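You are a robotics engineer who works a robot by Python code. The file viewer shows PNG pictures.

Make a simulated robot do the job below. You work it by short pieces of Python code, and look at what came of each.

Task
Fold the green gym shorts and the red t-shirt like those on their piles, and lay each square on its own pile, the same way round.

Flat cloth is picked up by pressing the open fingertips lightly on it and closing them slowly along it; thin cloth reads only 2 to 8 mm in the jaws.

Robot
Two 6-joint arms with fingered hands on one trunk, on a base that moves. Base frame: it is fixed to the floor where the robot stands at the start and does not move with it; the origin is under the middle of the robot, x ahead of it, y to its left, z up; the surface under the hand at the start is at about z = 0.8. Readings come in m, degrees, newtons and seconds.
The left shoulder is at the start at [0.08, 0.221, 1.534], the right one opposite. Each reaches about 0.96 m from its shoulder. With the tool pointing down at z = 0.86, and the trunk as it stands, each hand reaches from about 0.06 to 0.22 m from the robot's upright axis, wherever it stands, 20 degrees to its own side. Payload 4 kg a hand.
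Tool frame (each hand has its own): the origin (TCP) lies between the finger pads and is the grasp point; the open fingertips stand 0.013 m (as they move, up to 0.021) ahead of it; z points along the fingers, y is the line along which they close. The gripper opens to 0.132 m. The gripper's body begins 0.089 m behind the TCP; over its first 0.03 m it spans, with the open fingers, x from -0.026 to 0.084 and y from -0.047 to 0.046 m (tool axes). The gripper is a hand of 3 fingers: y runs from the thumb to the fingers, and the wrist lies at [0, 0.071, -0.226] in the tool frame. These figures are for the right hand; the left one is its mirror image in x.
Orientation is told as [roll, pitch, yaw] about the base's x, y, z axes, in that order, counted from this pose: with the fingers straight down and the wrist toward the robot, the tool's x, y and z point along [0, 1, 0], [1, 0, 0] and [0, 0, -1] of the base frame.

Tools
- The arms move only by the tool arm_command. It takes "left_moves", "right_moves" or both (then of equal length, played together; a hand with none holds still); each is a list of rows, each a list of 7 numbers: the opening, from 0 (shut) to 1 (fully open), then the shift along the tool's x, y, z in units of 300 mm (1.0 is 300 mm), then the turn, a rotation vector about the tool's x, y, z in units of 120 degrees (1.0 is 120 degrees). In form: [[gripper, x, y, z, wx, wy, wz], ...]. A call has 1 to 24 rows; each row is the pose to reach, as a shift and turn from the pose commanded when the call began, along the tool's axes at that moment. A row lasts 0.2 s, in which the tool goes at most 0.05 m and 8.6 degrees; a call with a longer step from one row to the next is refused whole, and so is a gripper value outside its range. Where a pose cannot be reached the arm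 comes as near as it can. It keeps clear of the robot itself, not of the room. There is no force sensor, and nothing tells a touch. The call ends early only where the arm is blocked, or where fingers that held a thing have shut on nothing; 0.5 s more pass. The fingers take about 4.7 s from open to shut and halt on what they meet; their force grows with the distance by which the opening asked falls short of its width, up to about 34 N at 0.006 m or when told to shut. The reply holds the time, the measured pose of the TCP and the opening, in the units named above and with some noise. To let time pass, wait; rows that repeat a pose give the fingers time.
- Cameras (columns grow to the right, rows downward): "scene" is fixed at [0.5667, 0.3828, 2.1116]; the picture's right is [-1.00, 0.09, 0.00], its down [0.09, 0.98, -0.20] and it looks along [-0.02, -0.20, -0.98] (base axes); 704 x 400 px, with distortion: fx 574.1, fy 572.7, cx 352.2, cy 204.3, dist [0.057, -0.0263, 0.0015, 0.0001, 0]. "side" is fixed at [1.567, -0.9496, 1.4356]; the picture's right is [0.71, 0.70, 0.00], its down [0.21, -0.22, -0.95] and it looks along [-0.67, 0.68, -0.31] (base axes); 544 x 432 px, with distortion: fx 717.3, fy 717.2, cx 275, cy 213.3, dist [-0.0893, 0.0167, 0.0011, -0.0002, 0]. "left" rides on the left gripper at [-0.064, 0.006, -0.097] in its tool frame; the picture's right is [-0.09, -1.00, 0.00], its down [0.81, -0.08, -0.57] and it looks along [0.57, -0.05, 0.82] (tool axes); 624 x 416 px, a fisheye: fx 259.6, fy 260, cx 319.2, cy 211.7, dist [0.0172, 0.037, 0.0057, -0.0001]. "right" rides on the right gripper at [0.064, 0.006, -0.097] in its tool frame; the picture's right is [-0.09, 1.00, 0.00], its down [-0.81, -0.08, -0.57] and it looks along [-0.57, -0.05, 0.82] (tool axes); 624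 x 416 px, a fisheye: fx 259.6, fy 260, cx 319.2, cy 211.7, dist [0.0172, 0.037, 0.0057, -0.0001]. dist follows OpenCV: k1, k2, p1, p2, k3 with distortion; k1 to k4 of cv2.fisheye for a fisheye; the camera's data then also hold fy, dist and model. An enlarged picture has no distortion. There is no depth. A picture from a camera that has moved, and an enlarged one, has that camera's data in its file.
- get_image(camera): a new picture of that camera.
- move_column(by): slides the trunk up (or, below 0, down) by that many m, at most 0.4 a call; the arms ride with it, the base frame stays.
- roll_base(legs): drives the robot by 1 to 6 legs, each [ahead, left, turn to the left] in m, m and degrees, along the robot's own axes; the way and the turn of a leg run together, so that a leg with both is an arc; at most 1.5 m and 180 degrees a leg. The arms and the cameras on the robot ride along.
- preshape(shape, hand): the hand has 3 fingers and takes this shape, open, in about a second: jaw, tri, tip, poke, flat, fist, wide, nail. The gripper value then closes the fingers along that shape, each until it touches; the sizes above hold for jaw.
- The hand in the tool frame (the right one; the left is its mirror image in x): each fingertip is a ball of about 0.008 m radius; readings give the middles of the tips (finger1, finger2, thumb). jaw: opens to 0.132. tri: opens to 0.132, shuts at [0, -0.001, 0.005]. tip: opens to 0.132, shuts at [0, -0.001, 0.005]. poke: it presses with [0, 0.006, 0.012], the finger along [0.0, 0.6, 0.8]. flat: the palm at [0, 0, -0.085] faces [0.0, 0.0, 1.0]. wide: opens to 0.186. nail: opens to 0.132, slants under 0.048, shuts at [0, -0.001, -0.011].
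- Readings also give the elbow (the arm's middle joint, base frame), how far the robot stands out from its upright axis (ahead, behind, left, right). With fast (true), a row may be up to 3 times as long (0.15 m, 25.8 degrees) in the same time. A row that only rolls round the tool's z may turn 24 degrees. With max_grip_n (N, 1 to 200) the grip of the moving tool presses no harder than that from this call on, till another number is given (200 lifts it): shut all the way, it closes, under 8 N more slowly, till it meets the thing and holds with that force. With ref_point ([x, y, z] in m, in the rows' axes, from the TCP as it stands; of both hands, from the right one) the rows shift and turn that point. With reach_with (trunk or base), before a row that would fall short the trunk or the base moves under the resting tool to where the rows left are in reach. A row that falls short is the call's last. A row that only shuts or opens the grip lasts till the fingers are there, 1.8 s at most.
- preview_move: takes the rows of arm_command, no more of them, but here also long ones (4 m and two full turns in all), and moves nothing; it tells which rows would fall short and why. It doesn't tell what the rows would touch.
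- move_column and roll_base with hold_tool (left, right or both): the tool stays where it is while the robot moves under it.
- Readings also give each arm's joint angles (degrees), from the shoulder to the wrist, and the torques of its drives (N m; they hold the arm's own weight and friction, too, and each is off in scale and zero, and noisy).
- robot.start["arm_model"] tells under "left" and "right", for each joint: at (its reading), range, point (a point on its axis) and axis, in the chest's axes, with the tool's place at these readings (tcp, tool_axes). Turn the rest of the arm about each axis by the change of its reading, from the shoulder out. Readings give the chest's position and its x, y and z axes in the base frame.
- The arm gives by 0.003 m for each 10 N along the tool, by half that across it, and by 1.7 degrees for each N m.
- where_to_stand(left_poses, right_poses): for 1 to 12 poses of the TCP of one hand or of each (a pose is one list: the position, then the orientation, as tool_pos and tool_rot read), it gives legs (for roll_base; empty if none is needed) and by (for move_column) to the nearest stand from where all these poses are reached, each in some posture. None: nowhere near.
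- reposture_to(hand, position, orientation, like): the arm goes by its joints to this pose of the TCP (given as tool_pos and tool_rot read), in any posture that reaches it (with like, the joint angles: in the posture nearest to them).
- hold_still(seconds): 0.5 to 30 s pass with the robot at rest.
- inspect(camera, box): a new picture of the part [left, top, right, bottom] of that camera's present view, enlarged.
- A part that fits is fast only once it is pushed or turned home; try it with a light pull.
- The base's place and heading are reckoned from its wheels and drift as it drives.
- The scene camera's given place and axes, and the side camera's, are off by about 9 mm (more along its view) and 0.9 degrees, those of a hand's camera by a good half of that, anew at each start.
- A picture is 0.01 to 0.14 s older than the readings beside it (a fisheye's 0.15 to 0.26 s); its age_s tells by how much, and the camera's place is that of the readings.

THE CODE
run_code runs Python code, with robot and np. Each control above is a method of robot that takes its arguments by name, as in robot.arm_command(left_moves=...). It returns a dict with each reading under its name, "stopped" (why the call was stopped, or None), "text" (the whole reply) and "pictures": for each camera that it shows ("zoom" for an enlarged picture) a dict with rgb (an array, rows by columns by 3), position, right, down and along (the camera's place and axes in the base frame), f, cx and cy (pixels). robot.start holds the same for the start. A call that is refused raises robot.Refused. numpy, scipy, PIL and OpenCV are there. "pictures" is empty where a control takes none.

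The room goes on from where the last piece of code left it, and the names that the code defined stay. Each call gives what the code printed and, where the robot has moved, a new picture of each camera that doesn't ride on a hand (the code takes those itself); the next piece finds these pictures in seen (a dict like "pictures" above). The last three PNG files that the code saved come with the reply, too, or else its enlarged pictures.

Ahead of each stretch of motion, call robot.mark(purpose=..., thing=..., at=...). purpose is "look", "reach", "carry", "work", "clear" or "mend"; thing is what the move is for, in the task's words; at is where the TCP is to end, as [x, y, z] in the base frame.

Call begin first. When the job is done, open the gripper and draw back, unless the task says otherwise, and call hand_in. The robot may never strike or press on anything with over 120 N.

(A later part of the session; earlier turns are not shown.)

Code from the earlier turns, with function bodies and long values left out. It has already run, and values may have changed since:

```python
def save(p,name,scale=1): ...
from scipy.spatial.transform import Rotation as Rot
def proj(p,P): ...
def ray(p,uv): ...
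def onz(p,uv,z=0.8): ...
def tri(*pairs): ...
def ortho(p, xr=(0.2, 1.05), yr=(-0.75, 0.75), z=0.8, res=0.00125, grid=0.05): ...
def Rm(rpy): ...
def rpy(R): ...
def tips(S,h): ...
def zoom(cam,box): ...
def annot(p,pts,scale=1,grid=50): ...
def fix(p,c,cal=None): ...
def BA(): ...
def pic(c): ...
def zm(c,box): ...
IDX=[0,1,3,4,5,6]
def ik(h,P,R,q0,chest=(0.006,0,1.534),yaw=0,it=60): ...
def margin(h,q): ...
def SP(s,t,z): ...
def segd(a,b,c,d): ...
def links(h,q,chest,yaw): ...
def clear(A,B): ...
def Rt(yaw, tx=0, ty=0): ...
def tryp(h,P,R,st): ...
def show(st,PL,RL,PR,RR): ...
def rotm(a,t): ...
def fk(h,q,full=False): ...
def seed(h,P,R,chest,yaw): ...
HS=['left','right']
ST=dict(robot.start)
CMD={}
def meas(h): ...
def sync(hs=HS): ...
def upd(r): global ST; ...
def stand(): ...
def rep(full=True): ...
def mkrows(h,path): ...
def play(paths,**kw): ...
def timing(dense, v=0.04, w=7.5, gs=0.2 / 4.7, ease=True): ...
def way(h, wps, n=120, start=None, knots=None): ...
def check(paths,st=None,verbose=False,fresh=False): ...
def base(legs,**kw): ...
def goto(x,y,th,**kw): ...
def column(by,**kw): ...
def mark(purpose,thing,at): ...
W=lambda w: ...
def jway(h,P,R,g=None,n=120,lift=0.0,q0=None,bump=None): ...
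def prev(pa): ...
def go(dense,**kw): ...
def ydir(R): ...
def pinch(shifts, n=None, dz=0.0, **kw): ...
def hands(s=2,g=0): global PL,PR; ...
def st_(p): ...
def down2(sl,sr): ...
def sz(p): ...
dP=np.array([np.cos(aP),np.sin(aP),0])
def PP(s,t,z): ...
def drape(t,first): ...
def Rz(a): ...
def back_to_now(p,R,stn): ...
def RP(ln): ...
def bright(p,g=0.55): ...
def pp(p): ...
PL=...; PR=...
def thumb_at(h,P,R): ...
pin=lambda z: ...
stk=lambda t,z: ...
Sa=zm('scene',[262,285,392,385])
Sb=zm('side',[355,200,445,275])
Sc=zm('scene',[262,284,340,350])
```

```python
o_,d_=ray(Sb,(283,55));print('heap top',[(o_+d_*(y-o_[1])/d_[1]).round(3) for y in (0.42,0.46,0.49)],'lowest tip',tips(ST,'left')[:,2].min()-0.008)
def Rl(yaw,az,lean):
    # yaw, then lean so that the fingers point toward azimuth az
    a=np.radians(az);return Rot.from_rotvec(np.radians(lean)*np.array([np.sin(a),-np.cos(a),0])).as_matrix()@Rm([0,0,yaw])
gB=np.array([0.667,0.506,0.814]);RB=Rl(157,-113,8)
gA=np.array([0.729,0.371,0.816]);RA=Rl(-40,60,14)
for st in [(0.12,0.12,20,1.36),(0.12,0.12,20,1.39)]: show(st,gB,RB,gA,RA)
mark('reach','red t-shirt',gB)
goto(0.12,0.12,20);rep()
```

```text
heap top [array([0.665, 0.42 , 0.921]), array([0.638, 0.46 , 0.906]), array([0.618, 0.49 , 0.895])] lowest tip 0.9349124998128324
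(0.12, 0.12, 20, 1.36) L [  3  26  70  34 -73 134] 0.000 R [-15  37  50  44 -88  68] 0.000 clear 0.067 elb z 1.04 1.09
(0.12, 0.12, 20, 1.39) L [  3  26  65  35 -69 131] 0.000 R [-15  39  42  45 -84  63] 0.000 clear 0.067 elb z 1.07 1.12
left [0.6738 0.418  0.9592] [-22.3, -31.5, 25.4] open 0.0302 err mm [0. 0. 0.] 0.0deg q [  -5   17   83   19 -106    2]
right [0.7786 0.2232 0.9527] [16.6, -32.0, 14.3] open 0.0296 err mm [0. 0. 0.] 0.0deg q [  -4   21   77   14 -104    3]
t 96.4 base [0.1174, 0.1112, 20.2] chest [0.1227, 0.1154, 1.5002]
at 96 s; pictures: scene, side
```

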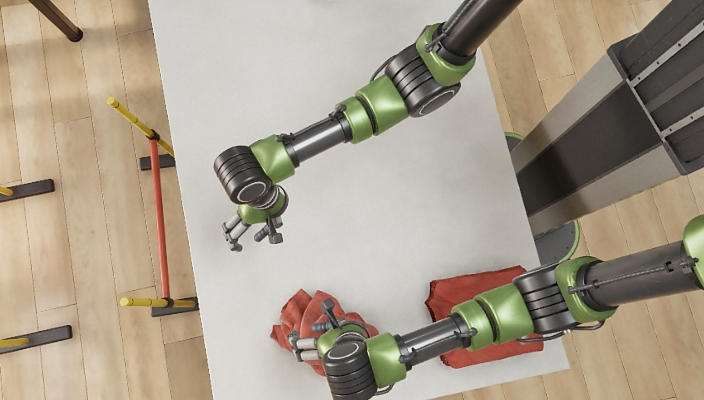

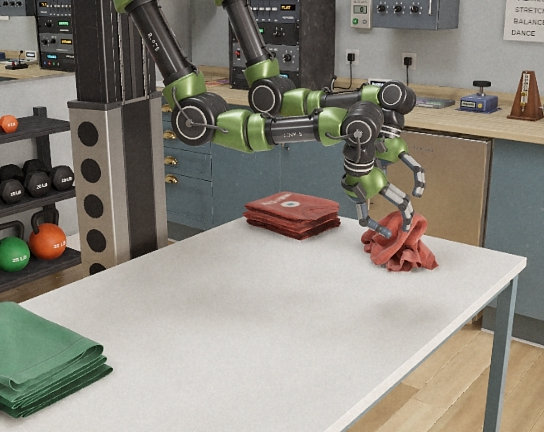

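```python
rep();hands(2,50)
Zs=zm('scene',[205,190,305,260]);annot(Zs,list(tips(ST,'right')),1.6).save('c.png')
```

```text
left [0.6738 0.418  0.9592] [-22.3, -31.5, 25.4] open 0.0302 err mm [0. 0. 0.] 0.0deg q [  -5   17   83   19 -106    2]
right [0.7786 0.2232 0.9527] [16.6, -32.0, 14.3] open 0.0296 err mm [0. 0. 0.] 0.0deg q [  -4   21   77   14 -104    3]
t 96.4 base [0.1174, 0.1112, 20.2] chest [0.1227, 0.1154, 1.5002]
at 96 s; pictures: a.png, b.png, c.png
```

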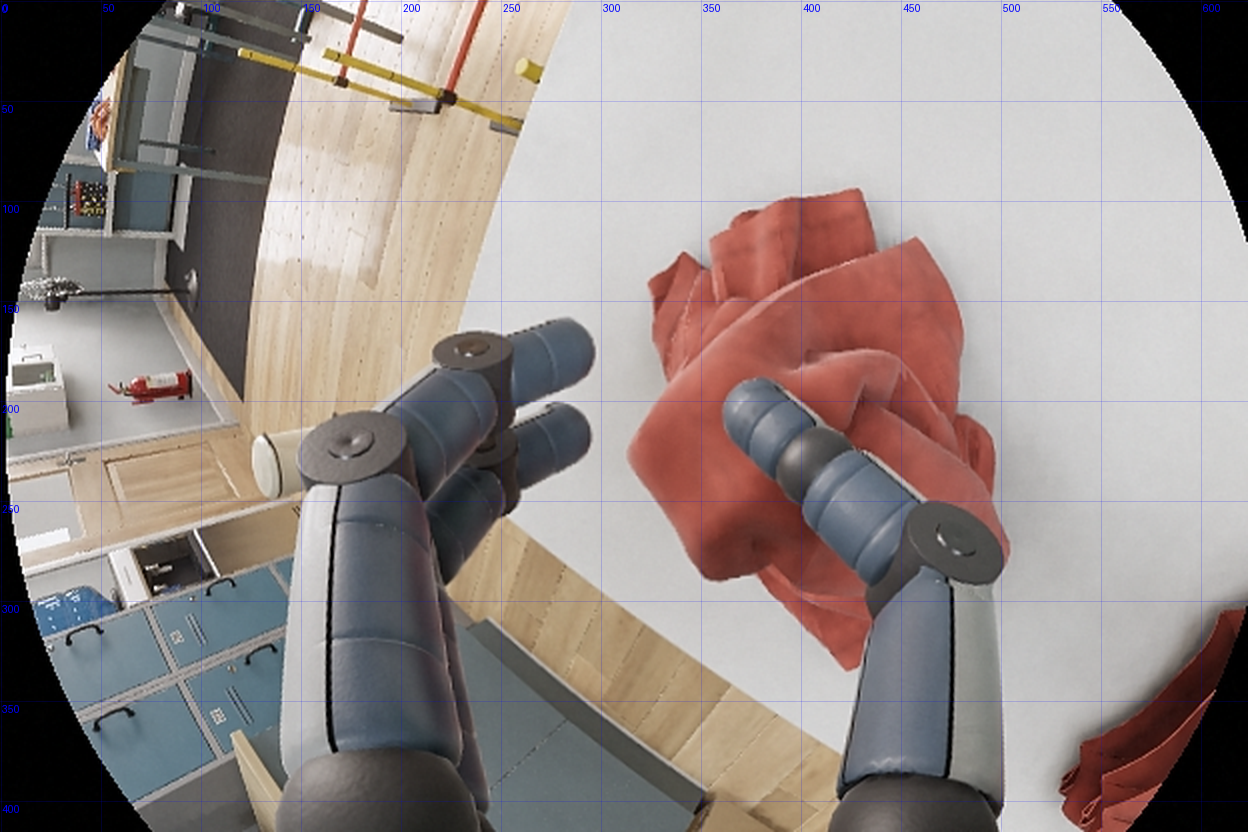

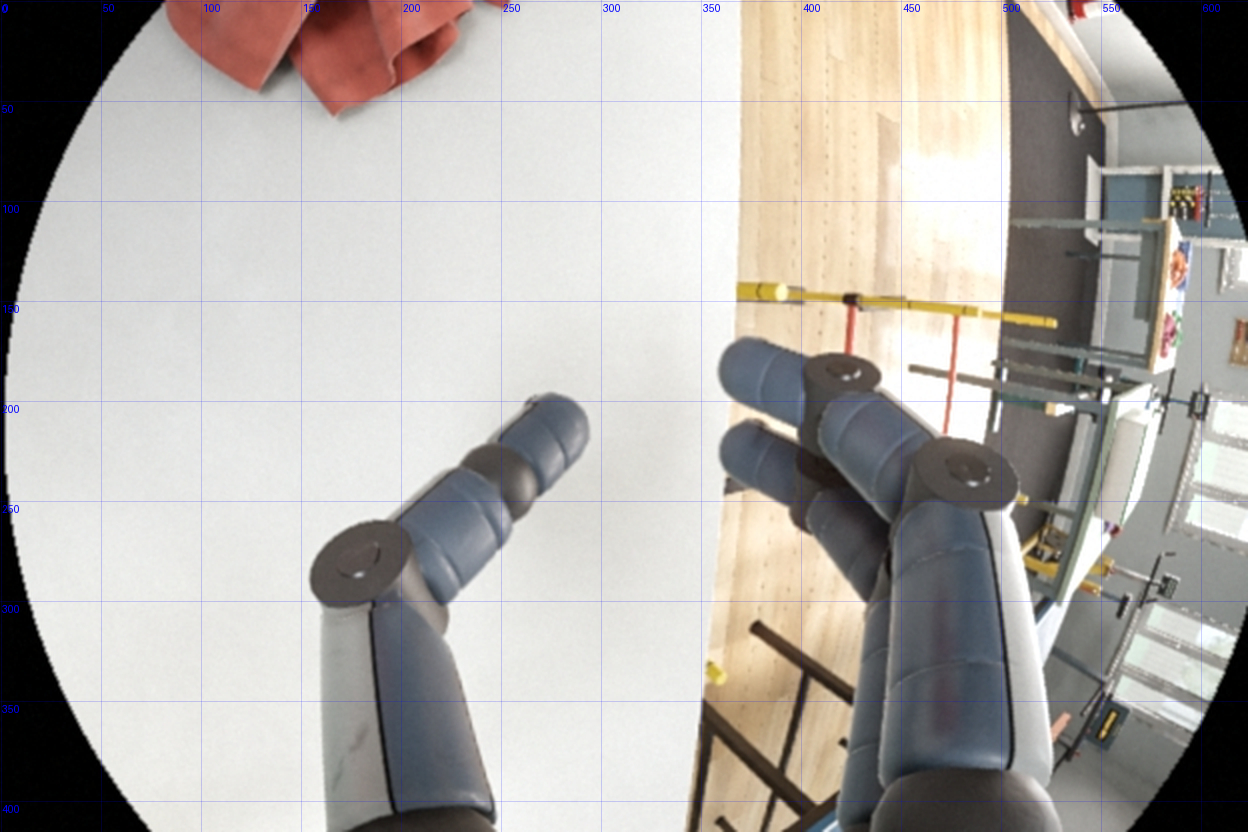

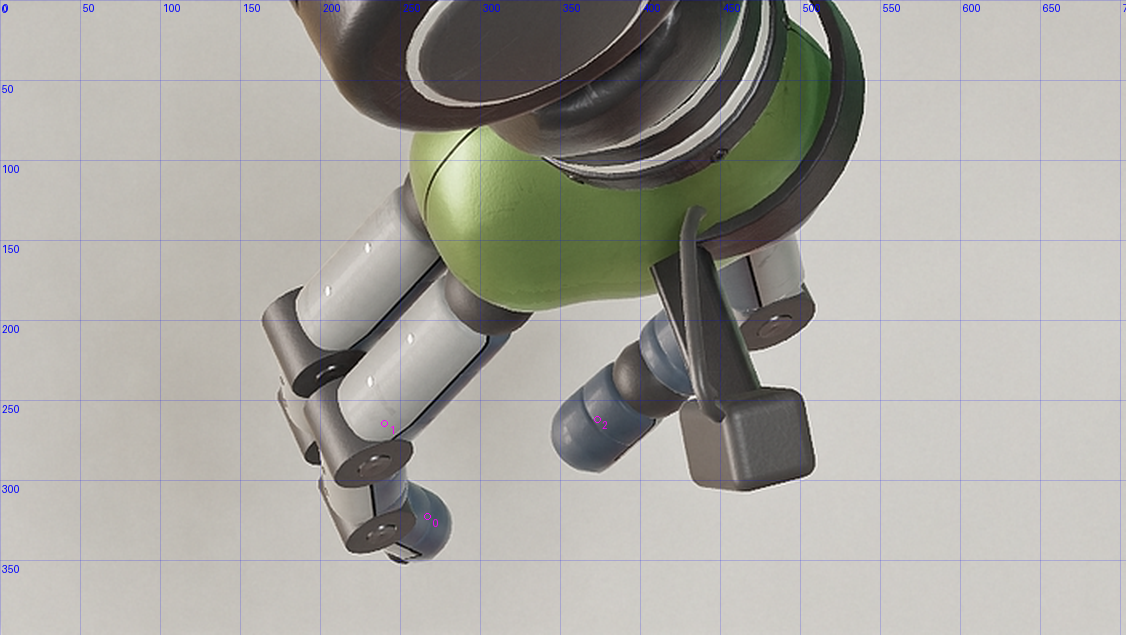

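```python
print(onz(PL,(429,94),0.804),'true .697 .327',onz(PL,(423,334),0.805),'true .556 .536',onz(PR,(167,58),0.804))
dz=0.125
hB=gB+[0,0.018,0.075];hA=gA+[0.008,-0.008,0.06]
mark('reach','red t-shirt',hB)
dl=jway('left',hB+[0,0,dz],RB,W(0.04),lift=0.02);dr=jway('right',hA+[0,0,dz],RA,W(0.045))
if go({'left':dl,'right':dr},w=8.2):
    column(-dz);rep();PL,PR=pic('left'),pic('right')
    def foot2(h,g,R): return list(g+np.array(ST[h+'_fingertips'])@R.T)
    annot(bright(PL,0.8),foot2('left',gB,RB),2).save('a.png');annot(bright(PR,0.8),foot2('right',gA,RA),2).save('b.png')
```

```text
[0.69625665 0.32421876 0.804     ] true .697 .327 [0.55307614 0.53508113 0.805     ] true .556 .536 [0.69423442 0.32464065 0.804     ]
rows 20 clear 0.095 min elbow/wrist z 1.156 {'left': 'err 0.0001 margin 9 jump 8 minz 0.962', 'right': 'err 0.0002 margin 11 jump 4 minz 0.954'}
left [0.6671 0.5239 0.8901] [8.0, 0.0, 157.2] open 0.0374 err mm [0. 0. 0.] 0.0deg q [  5  27  79  34 -82 138]
right [0.7363 0.3619 0.8773] [13.9, 2.4, -39.5] open 0.0428 err mm [0. 0. 0.] 0.0deg q [-14  36  61  44 -95  74]
t 103.7 base [0.1174, 0.1112, 20.2] chest [0.1225, 0.1152, 1.3753]
at 104 s; pictures: scene, side, a.png, b.png
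```

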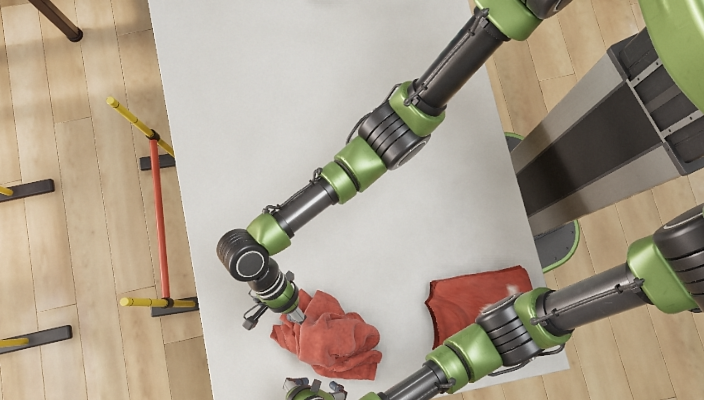

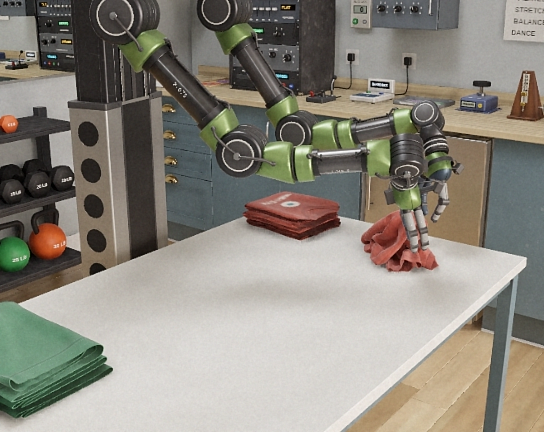

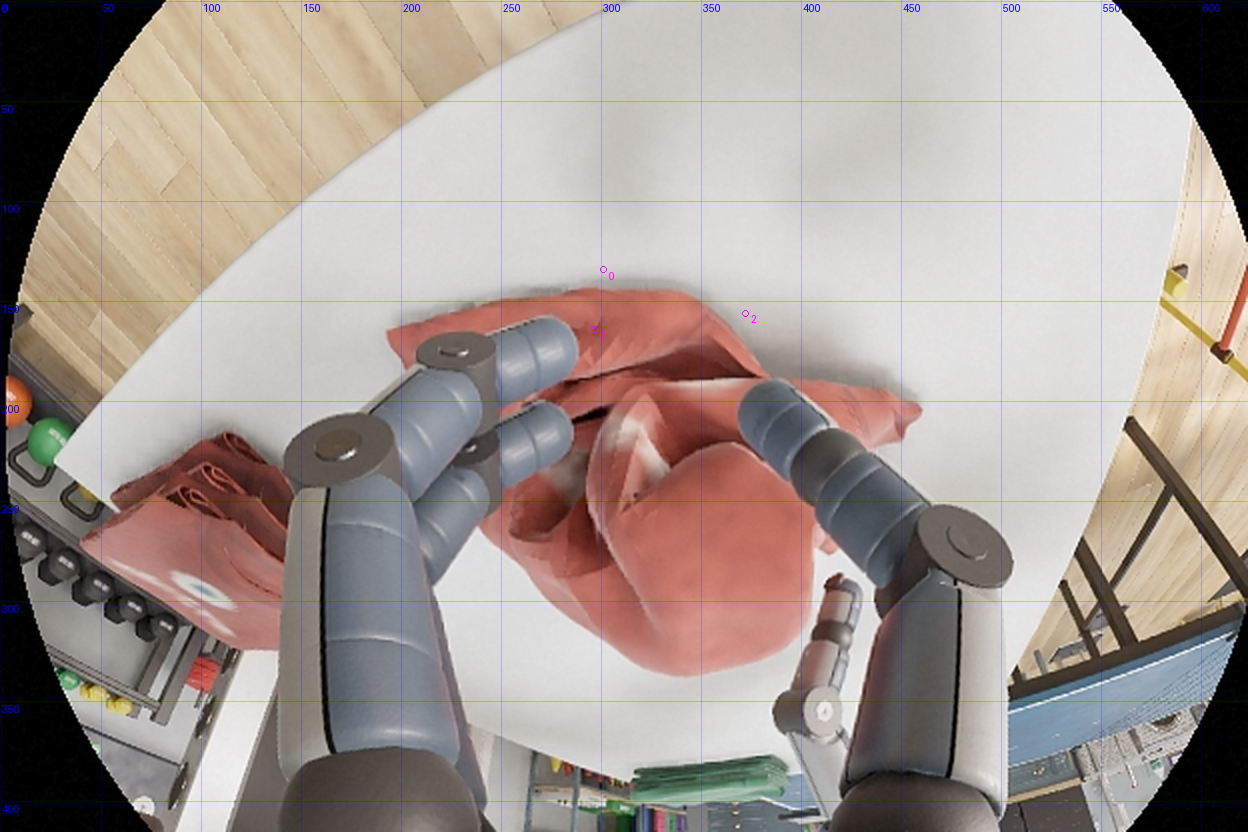

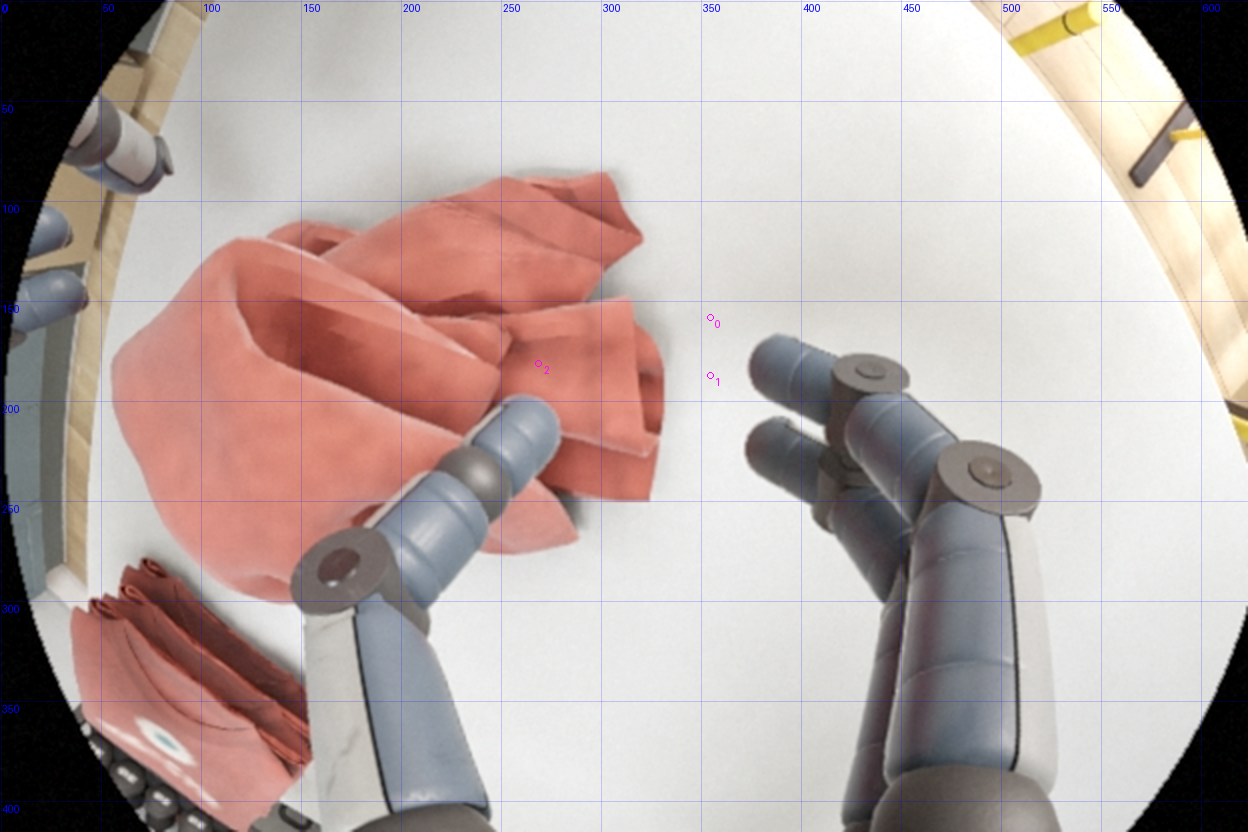

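```python
Zl=zm('left',[255,115,425,285]);annot(bright(Zl,0.9),None,2).save('a.png')
ortho(PL,xr=(0.53,0.79),yr=(0.40,0.58),res=0.0003,z=0.806,grid=0.02).save('b.png')
```

```text
at 104 s; pictures: a.png, b.png
```

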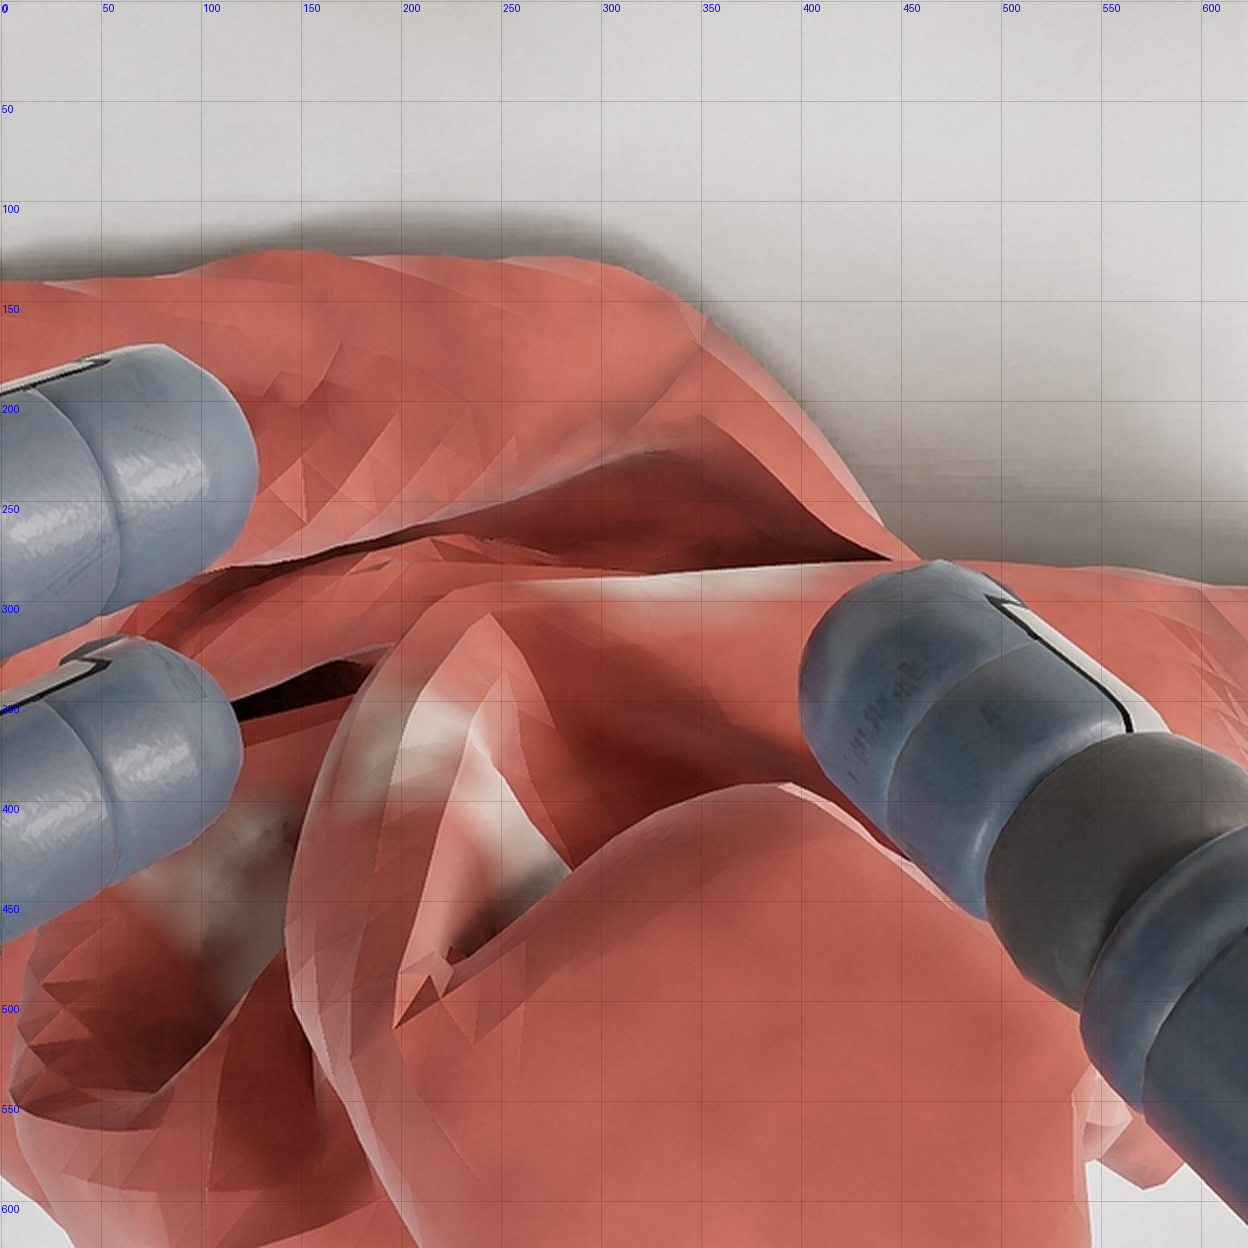

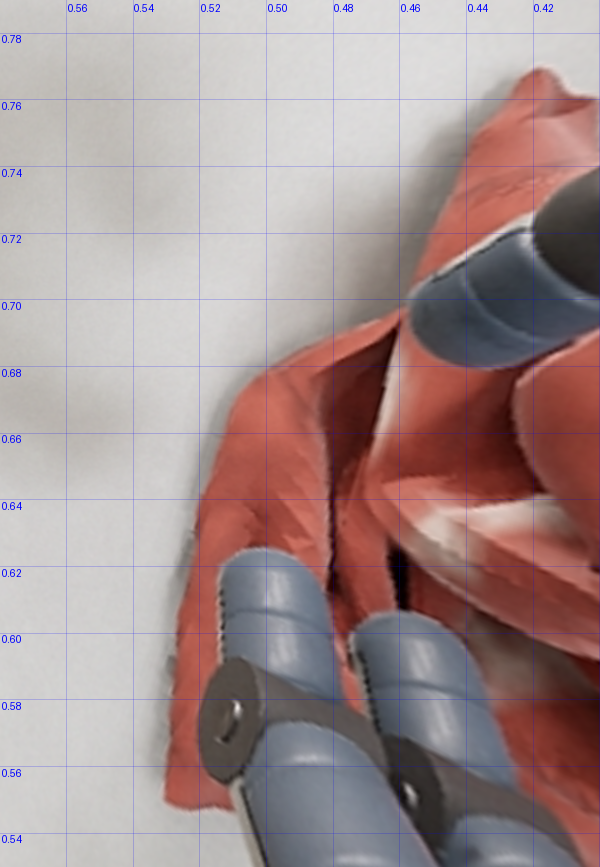

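```python
gB=np.array([0.664,0.500,0.8135]);RB=Rl(165,-105,8);gA=np.array([0.725,0.371,0.8147])
sync()
if go({'left':way('left',[(gB+[0,0.012,0.03],RB),(gB,RB)]),'right':way('right',[(gA+[0.003,-0.003,0.025],RA),(gA,RA)])},v=0.018):
    rep();mark('work','red t-shirt',gB)
    pinch({'left':np.zeros(3),'right':np.zeros(3)},dz=-0.001);rep();hands(1.8,0)
```

```text
rows 6 clear 0.063 min elbow/wrist z 1.031 {'left': 'err 0.0001 margin 31 jump 4 minz 0.813', 'right': 'err 0.0001 margin 21 jump 3 minz 0.815'}
left [0.6638 0.5006 0.8164] [7.7, -0.2, 164.8] open 0.0382 err mm [-0.2  0.6  2.9] 0.4deg q [  2  23  73  30 -68 141]
right [0.7262 0.3711 0.8187] [13.9, 2.1, -40.0] open 0.0444 err mm [1.2 0.1 4. ] 0.4deg q [-16  36  50  44 -87  68]
t 105.4 base [0.1174, 0.1112, 20.2] chest [0.1204, 0.1141, 1.3755]
left [0.6635 0.4998 0.813 ] [8.0, -0.1, 164.8] open 0.0064 err mm [-0.5 -0.2  0.5] 0.2deg q [  2  23  73  31 -68 141]
right [0.7254 0.3708 0.8142] [13.8, 2.4, -40.0] open 0.0062 err mm [ 0.4 -0.2  0.5] 0.3deg q [-15  36  50  44 -86  68]
t 110.5 base [0.1174, 0.1112, 20.2] chest [0.1221, 0.1149, 1.3753]
at 111 s; pictures: scene, side, a.png, b.png
```

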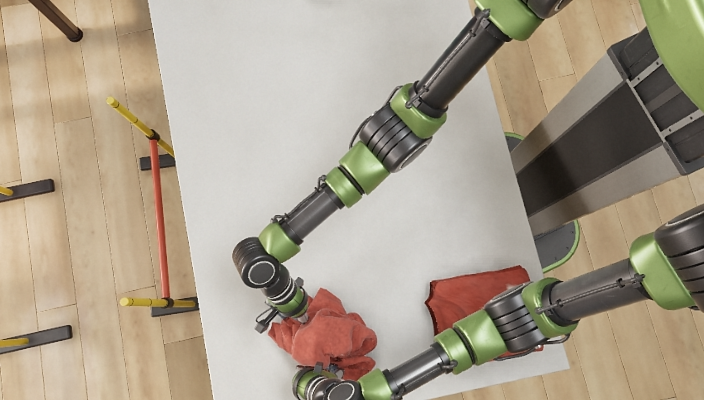

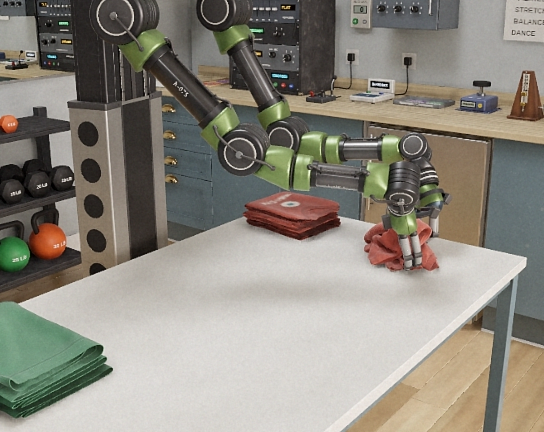

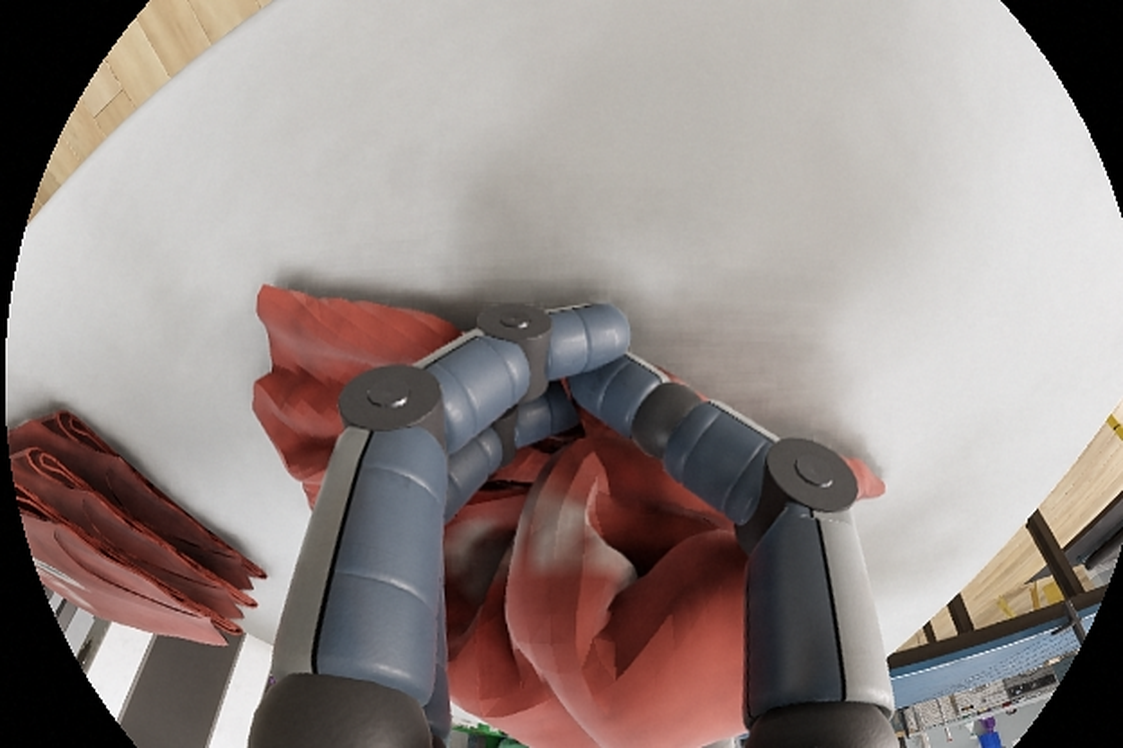

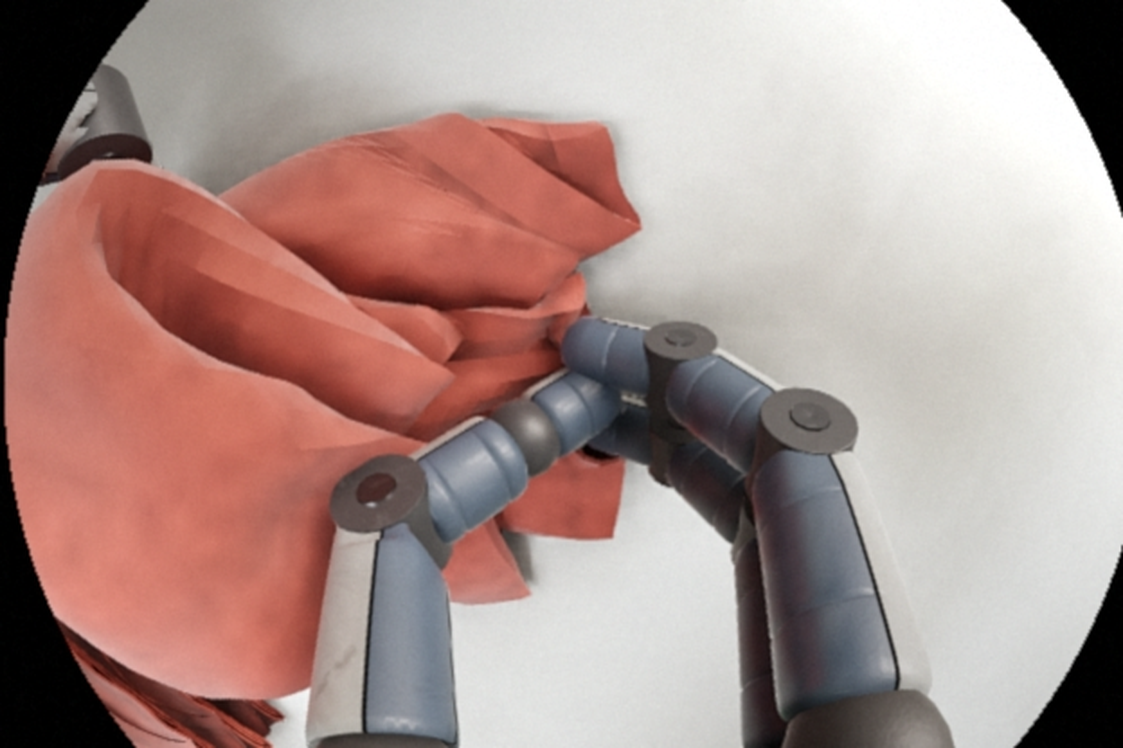

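```python
for h in HS: print(ST[h+'_fingertips'],tips(ST,h)[:,2]-0.008)
annot(bright(zm('left',[270,150,400,280]),0.7),None,1.4,0).save('a.png');annot(bright(zm('right',[270,140,400,280]),0.7),None,1.4,0).save('b.png')
annot(bright(zm('side',[375,230,445,280]),0.8),None,1.6,0).save('c.png')
```

```text
[[-0.0121, 0.0, 0.0015], [0.0114, 0.0077, 0.003], [-0.0003, -0.0037, -0.0013]] [0.80183061 0.80362921 0.80623914]
[[0.0124, 0.0024, 0.0015], [-0.0126, 0.004, 0.0017], [-0.0003, -0.001, -0.0016]] [0.8075993  0.80138013 0.80772283]
at 116 s; pictures: a.png, b.png, c.png
```

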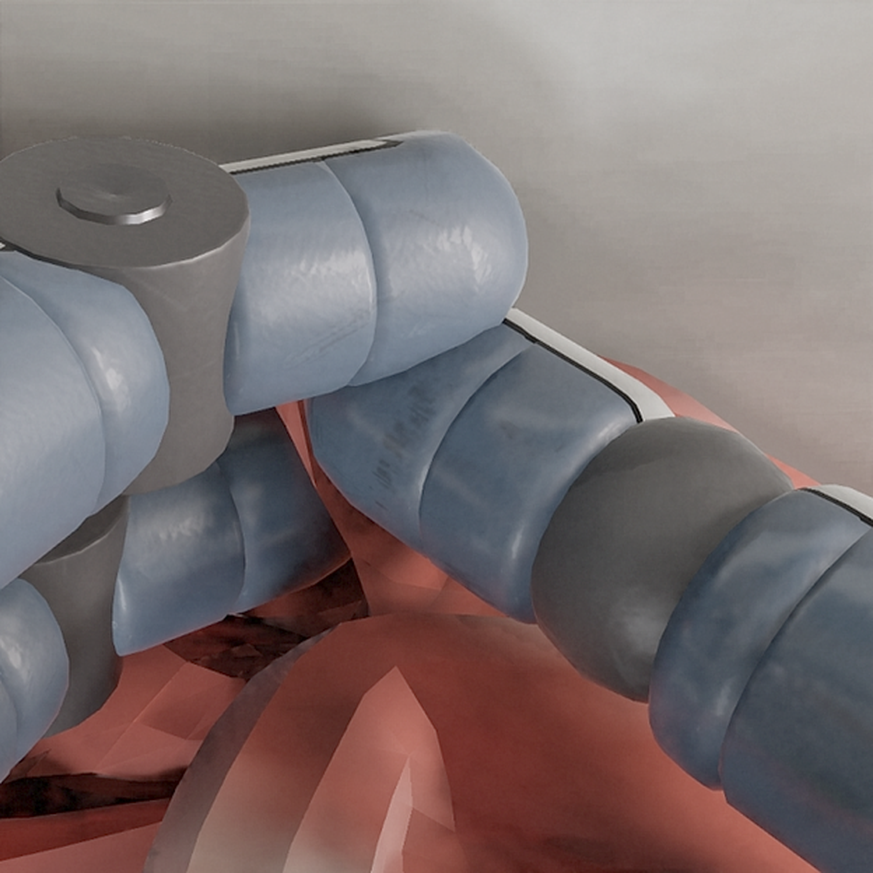

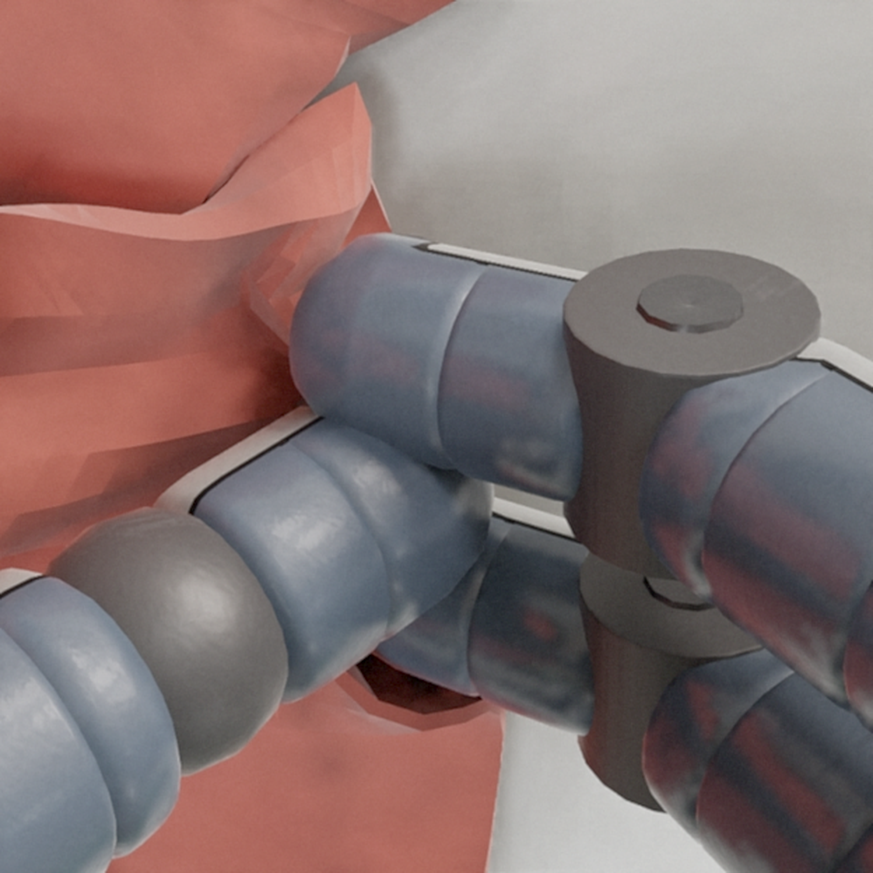

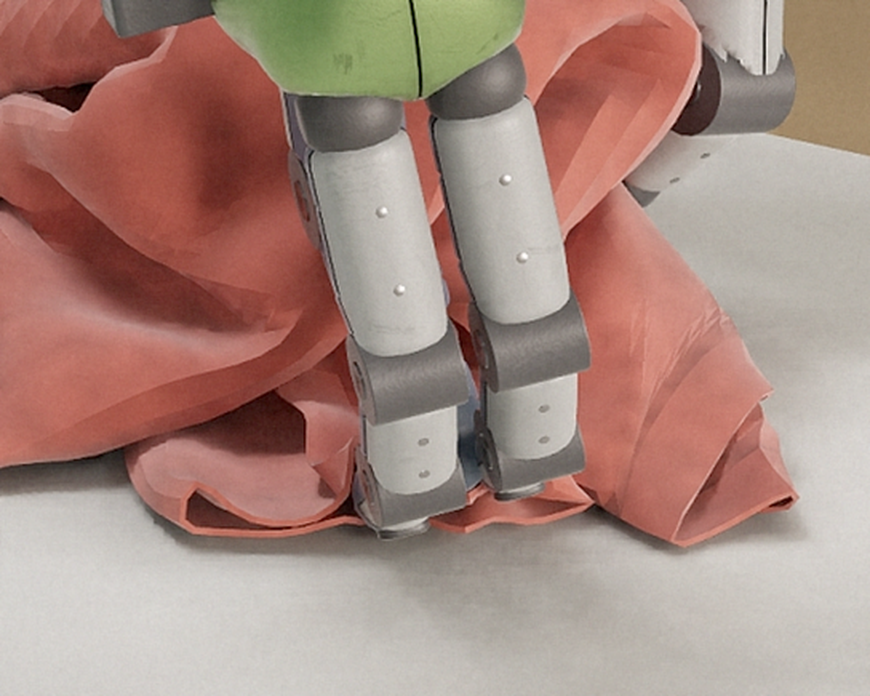

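```python
mark('work','red t-shirt',[0.66,0.5,1.1])
go({'left':way('left',[(CMD['left'][0]+[0,0.008,0.06],)]),'right':way('right',[(CMD['right'][0]+[0.005,-0.025,0.055],)])},v=0.018)
rep();hands(1.6,0);annot(bright(zm('side',[345,190,465,285]),0.8),None,1.8,0).save('c.png')
```

```text
rows 5 clear 0.067 min elbow/wrist z 1.037 {'left': 'err 0.0000 margin 27 jump 2 minz 0.821', 'right': 'err 0.0001 margin 19 jump 5 minz 0.821'}
left [0.6631 0.5079 0.8722] [8.0, -0.1, 164.8] open 0.0044 err mm [-0.9 -0.1 -0.3] 0.2deg q [  3  24  81  30 -77 145]
right [0.7306 0.346  0.8685] [13.8, 2.4, -40.0] open 0.0 err mm [ 0.6  0.  -0.2] 0.3deg q [-13  33  64  45 -96  74]
t 117.6 base [0.1174, 0.1112, 20.2] chest [0.1226, 0.1151, 1.3753]
at 118 s; pictures: scene, side, a.png, b.png, c.png
```

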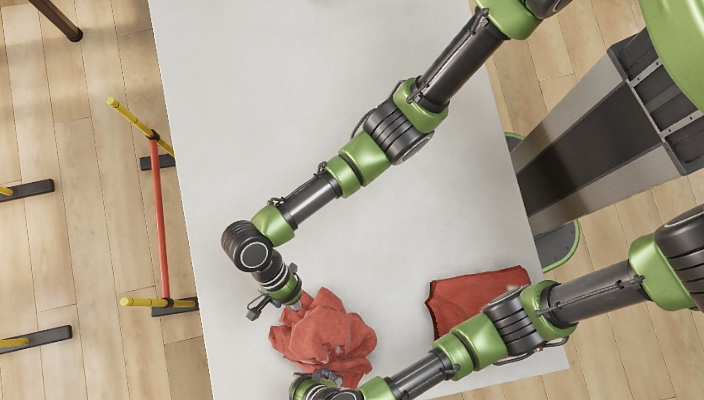

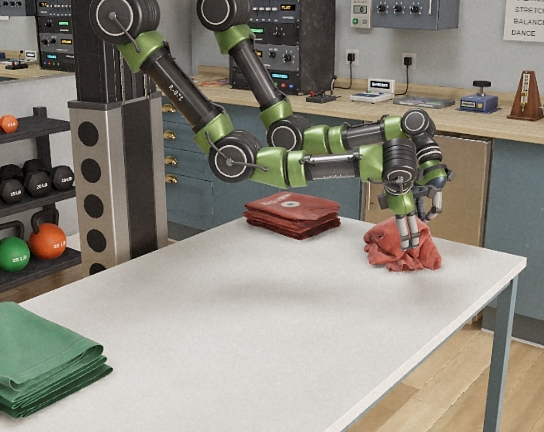

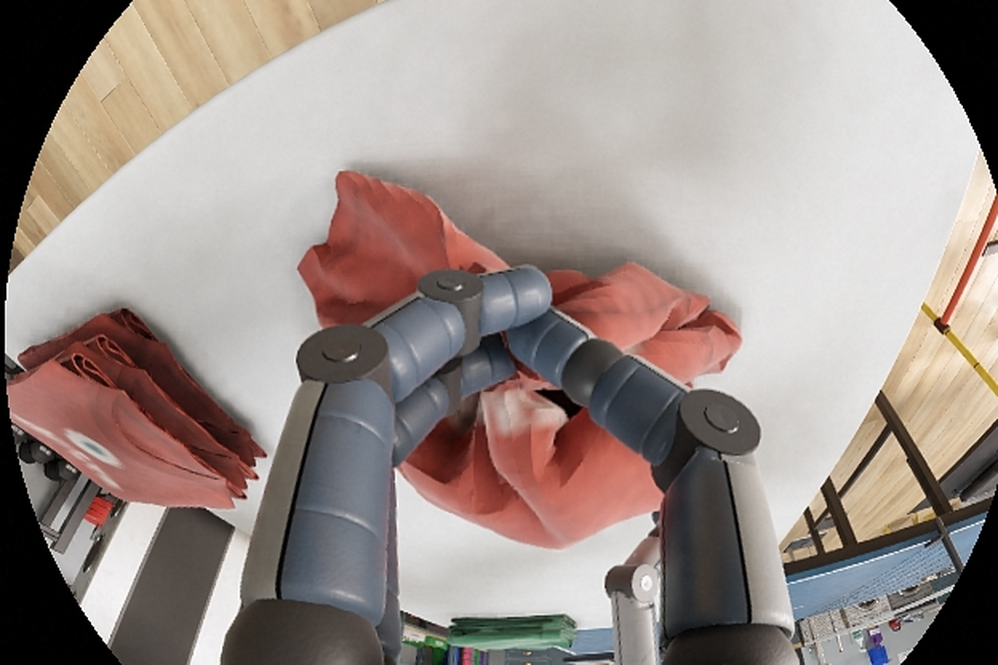

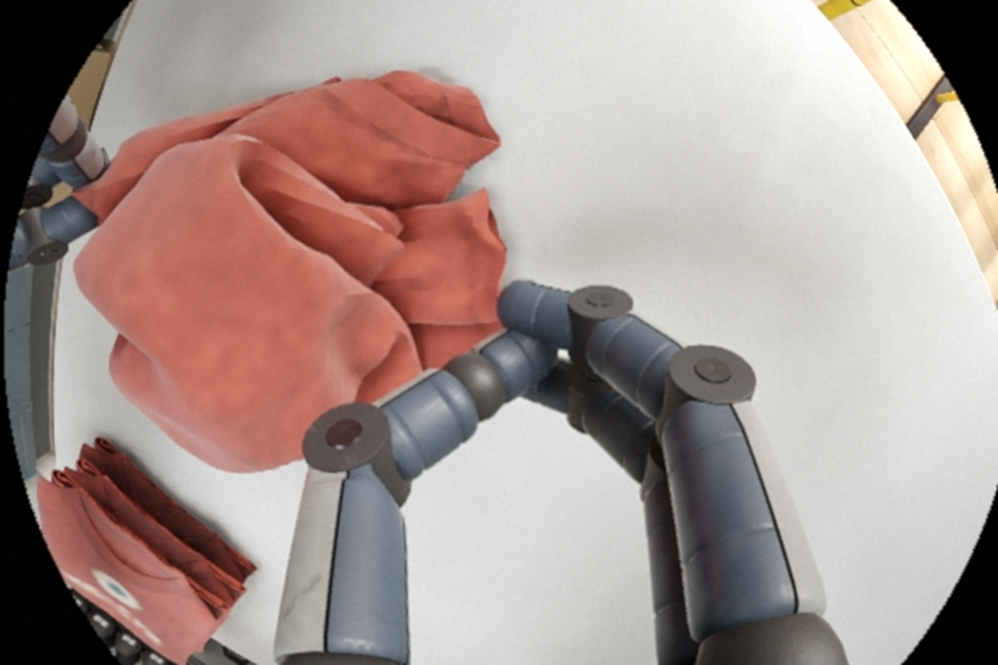

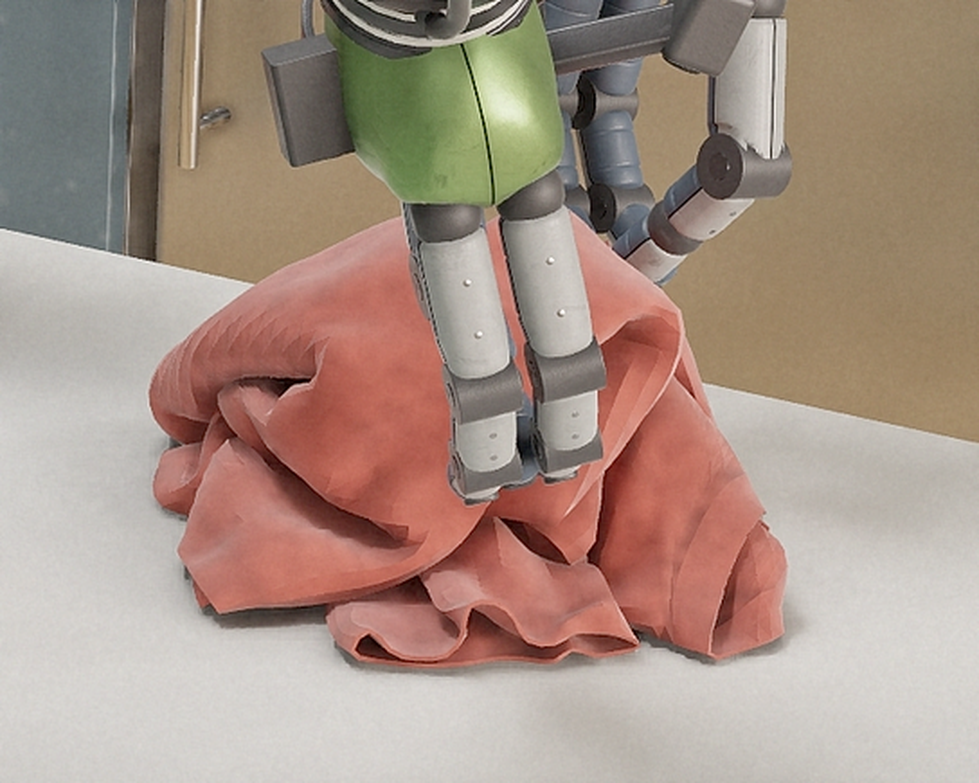

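```python
Zs=zm('side',[345,190,465,285]);Zr=zm('right',[215,30,375,250]);annot(bright(Zr,0.85),None,1.8).save('a.png')
for n,a,b in [('far end',(354,357),(303,117)),('near end',(197,366),None),('collar',(397,365),(313,90))]:
    print(n,onz(Zs,a,0.803).round(4),None if b is None else tri((Zs,a),(PR,b)))
ortho(PR,xr=(0.64,0.8),yr=(0.29,0.46),res=0.00025,z=0.806,grid=0.02).save('b.png')
for yw in (-110,-120,-130):
    q,e,Lk=tryp('right',[0.722,0.372,0.814],Rt(yw),stand());print(yw,q[IDX].round(),e)
```

```text
far end [0.7515 0.3917 0.803 ] (array([0.75053842, 0.38985005, 0.80350739]), [0.0018, 0.0018])
near end [0.7004 0.3256 0.803 ] None
collar [0.7732 0.3978 0.803 ] (array([0.76902217, 0.39884918, 0.80149834]), [0.0031, 0.0031])
-110 [-21.  31.  60.  22. -56. 144.] 2.166983129482487e-05
-120 [-22.  30.  61.  14. -53. 158.] 1.3420380104246452e-05
-130 [-23.  29.  62.   6. -52. 172.] 1.5736782535531535e-05
at 118 s; pictures: a.png, b.png
```

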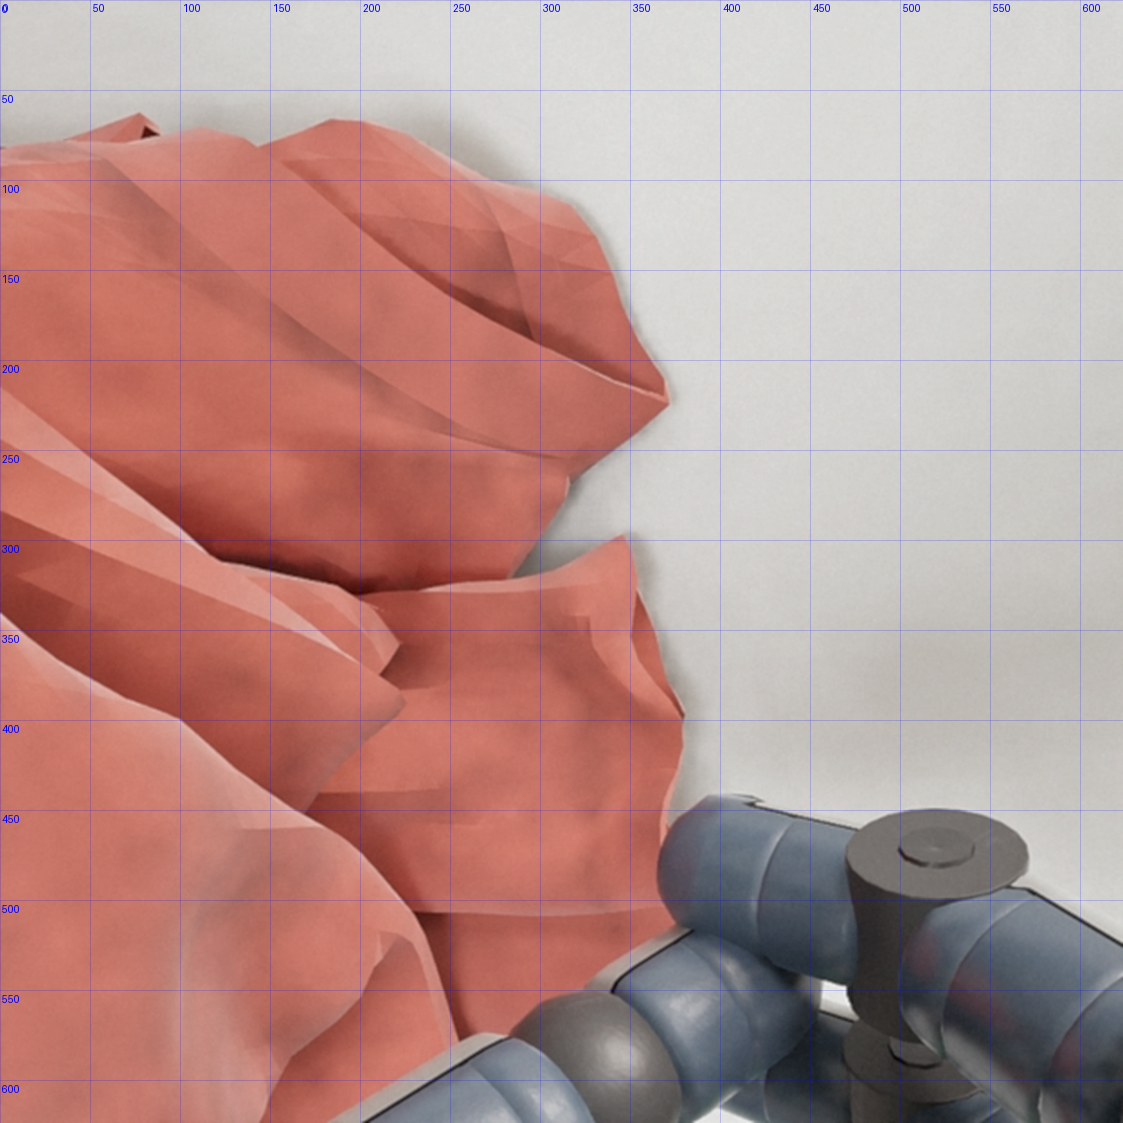

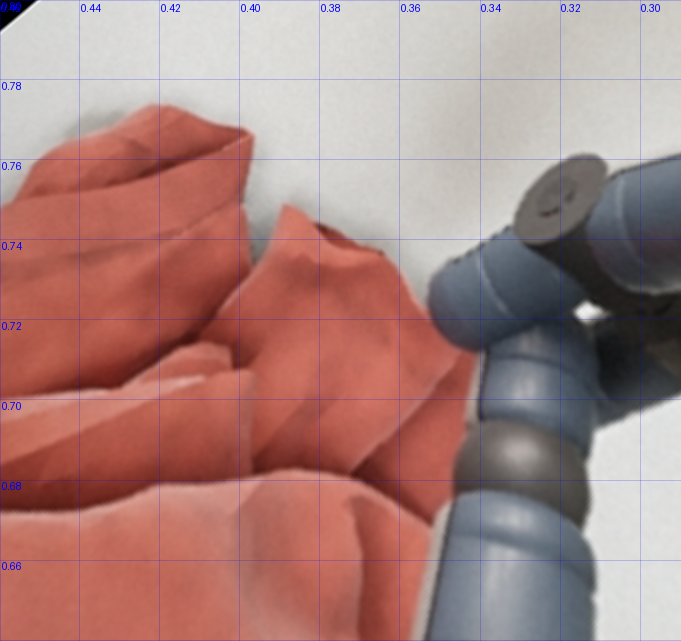

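```python
gA=np.array([0.712,0.364,0.8135]);RA=Rt(-121)
mark('mend','red t-shirt',gA);sync(['right'])
if go({'right':way('right',[(gA+[0.008,-0.008,0.05],Rt(-105),W(0.048)),(gA+[0.001,-0.001,0.025],RA,W(0.048)),(gA,RA)],knots=[0,3,4,5])},v=0.018,w=8.2):
    rep();annot(bright(pic('right'),0.8),None,1.4,0).save('a.png')
    pinch({'right':np.zeros(3)},dz=-0.0025);rep();print(ST['right_fingertips'])
    annot(bright(zm('right',[230,110,430,300]),0.7),None,1.4,0).save('b.png');annot(bright(zm('side',[360,215,450,285]),0.8),None,1.6,0).save('c.png')
```

```text
rows 14 clear 0.060 min elbow/wrist z 1.039 {'right': 'err 0.0001 margin 12 jump 9 minz 0.814'}
left [0.6626 0.5076 0.8724] [8.0, 0.0, 164.8] open 0.0044 err mm [-1.4 -0.4 -0.1] 0.2deg q [  3  24  81  30 -77 145]
right [0.7119 0.3643 0.8163] [0.0, 0.0, -121.0] open 0.0468 err mm [-0.1  0.3  2.8] 0.0deg q [-22  27  67  13 -56 160]
t 121.2 base [0.1174, 0.1112, 20.2] chest [0.1212, 0.1146, 1.3754]
left [0.6629 0.5078 0.8722] [8.0, -0.1, 164.8] open 0.0044 err mm [-1.1 -0.2 -0.3] 0.2deg q [  3  24  81  30 -77 145]
right [0.7116 0.3641 0.8128] [0.0, -0.2, -120.9] open 0.0124 err mm [-0.4  0.1  1.8] 0.2deg q [-22  27  66  13 -55 160]
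t 126.2 base [0.1174, 0.1112, 20.2] chest [0.1218, 0.1149, 1.3753]
[[0.0124, 0.0083, 0.0014], [-0.0114, 0.0086, 0.0018], [-0.0002, -0.0062, -0.0006]]
at 126 s; pictures: scene, side, a.png, b.png, c.png
```

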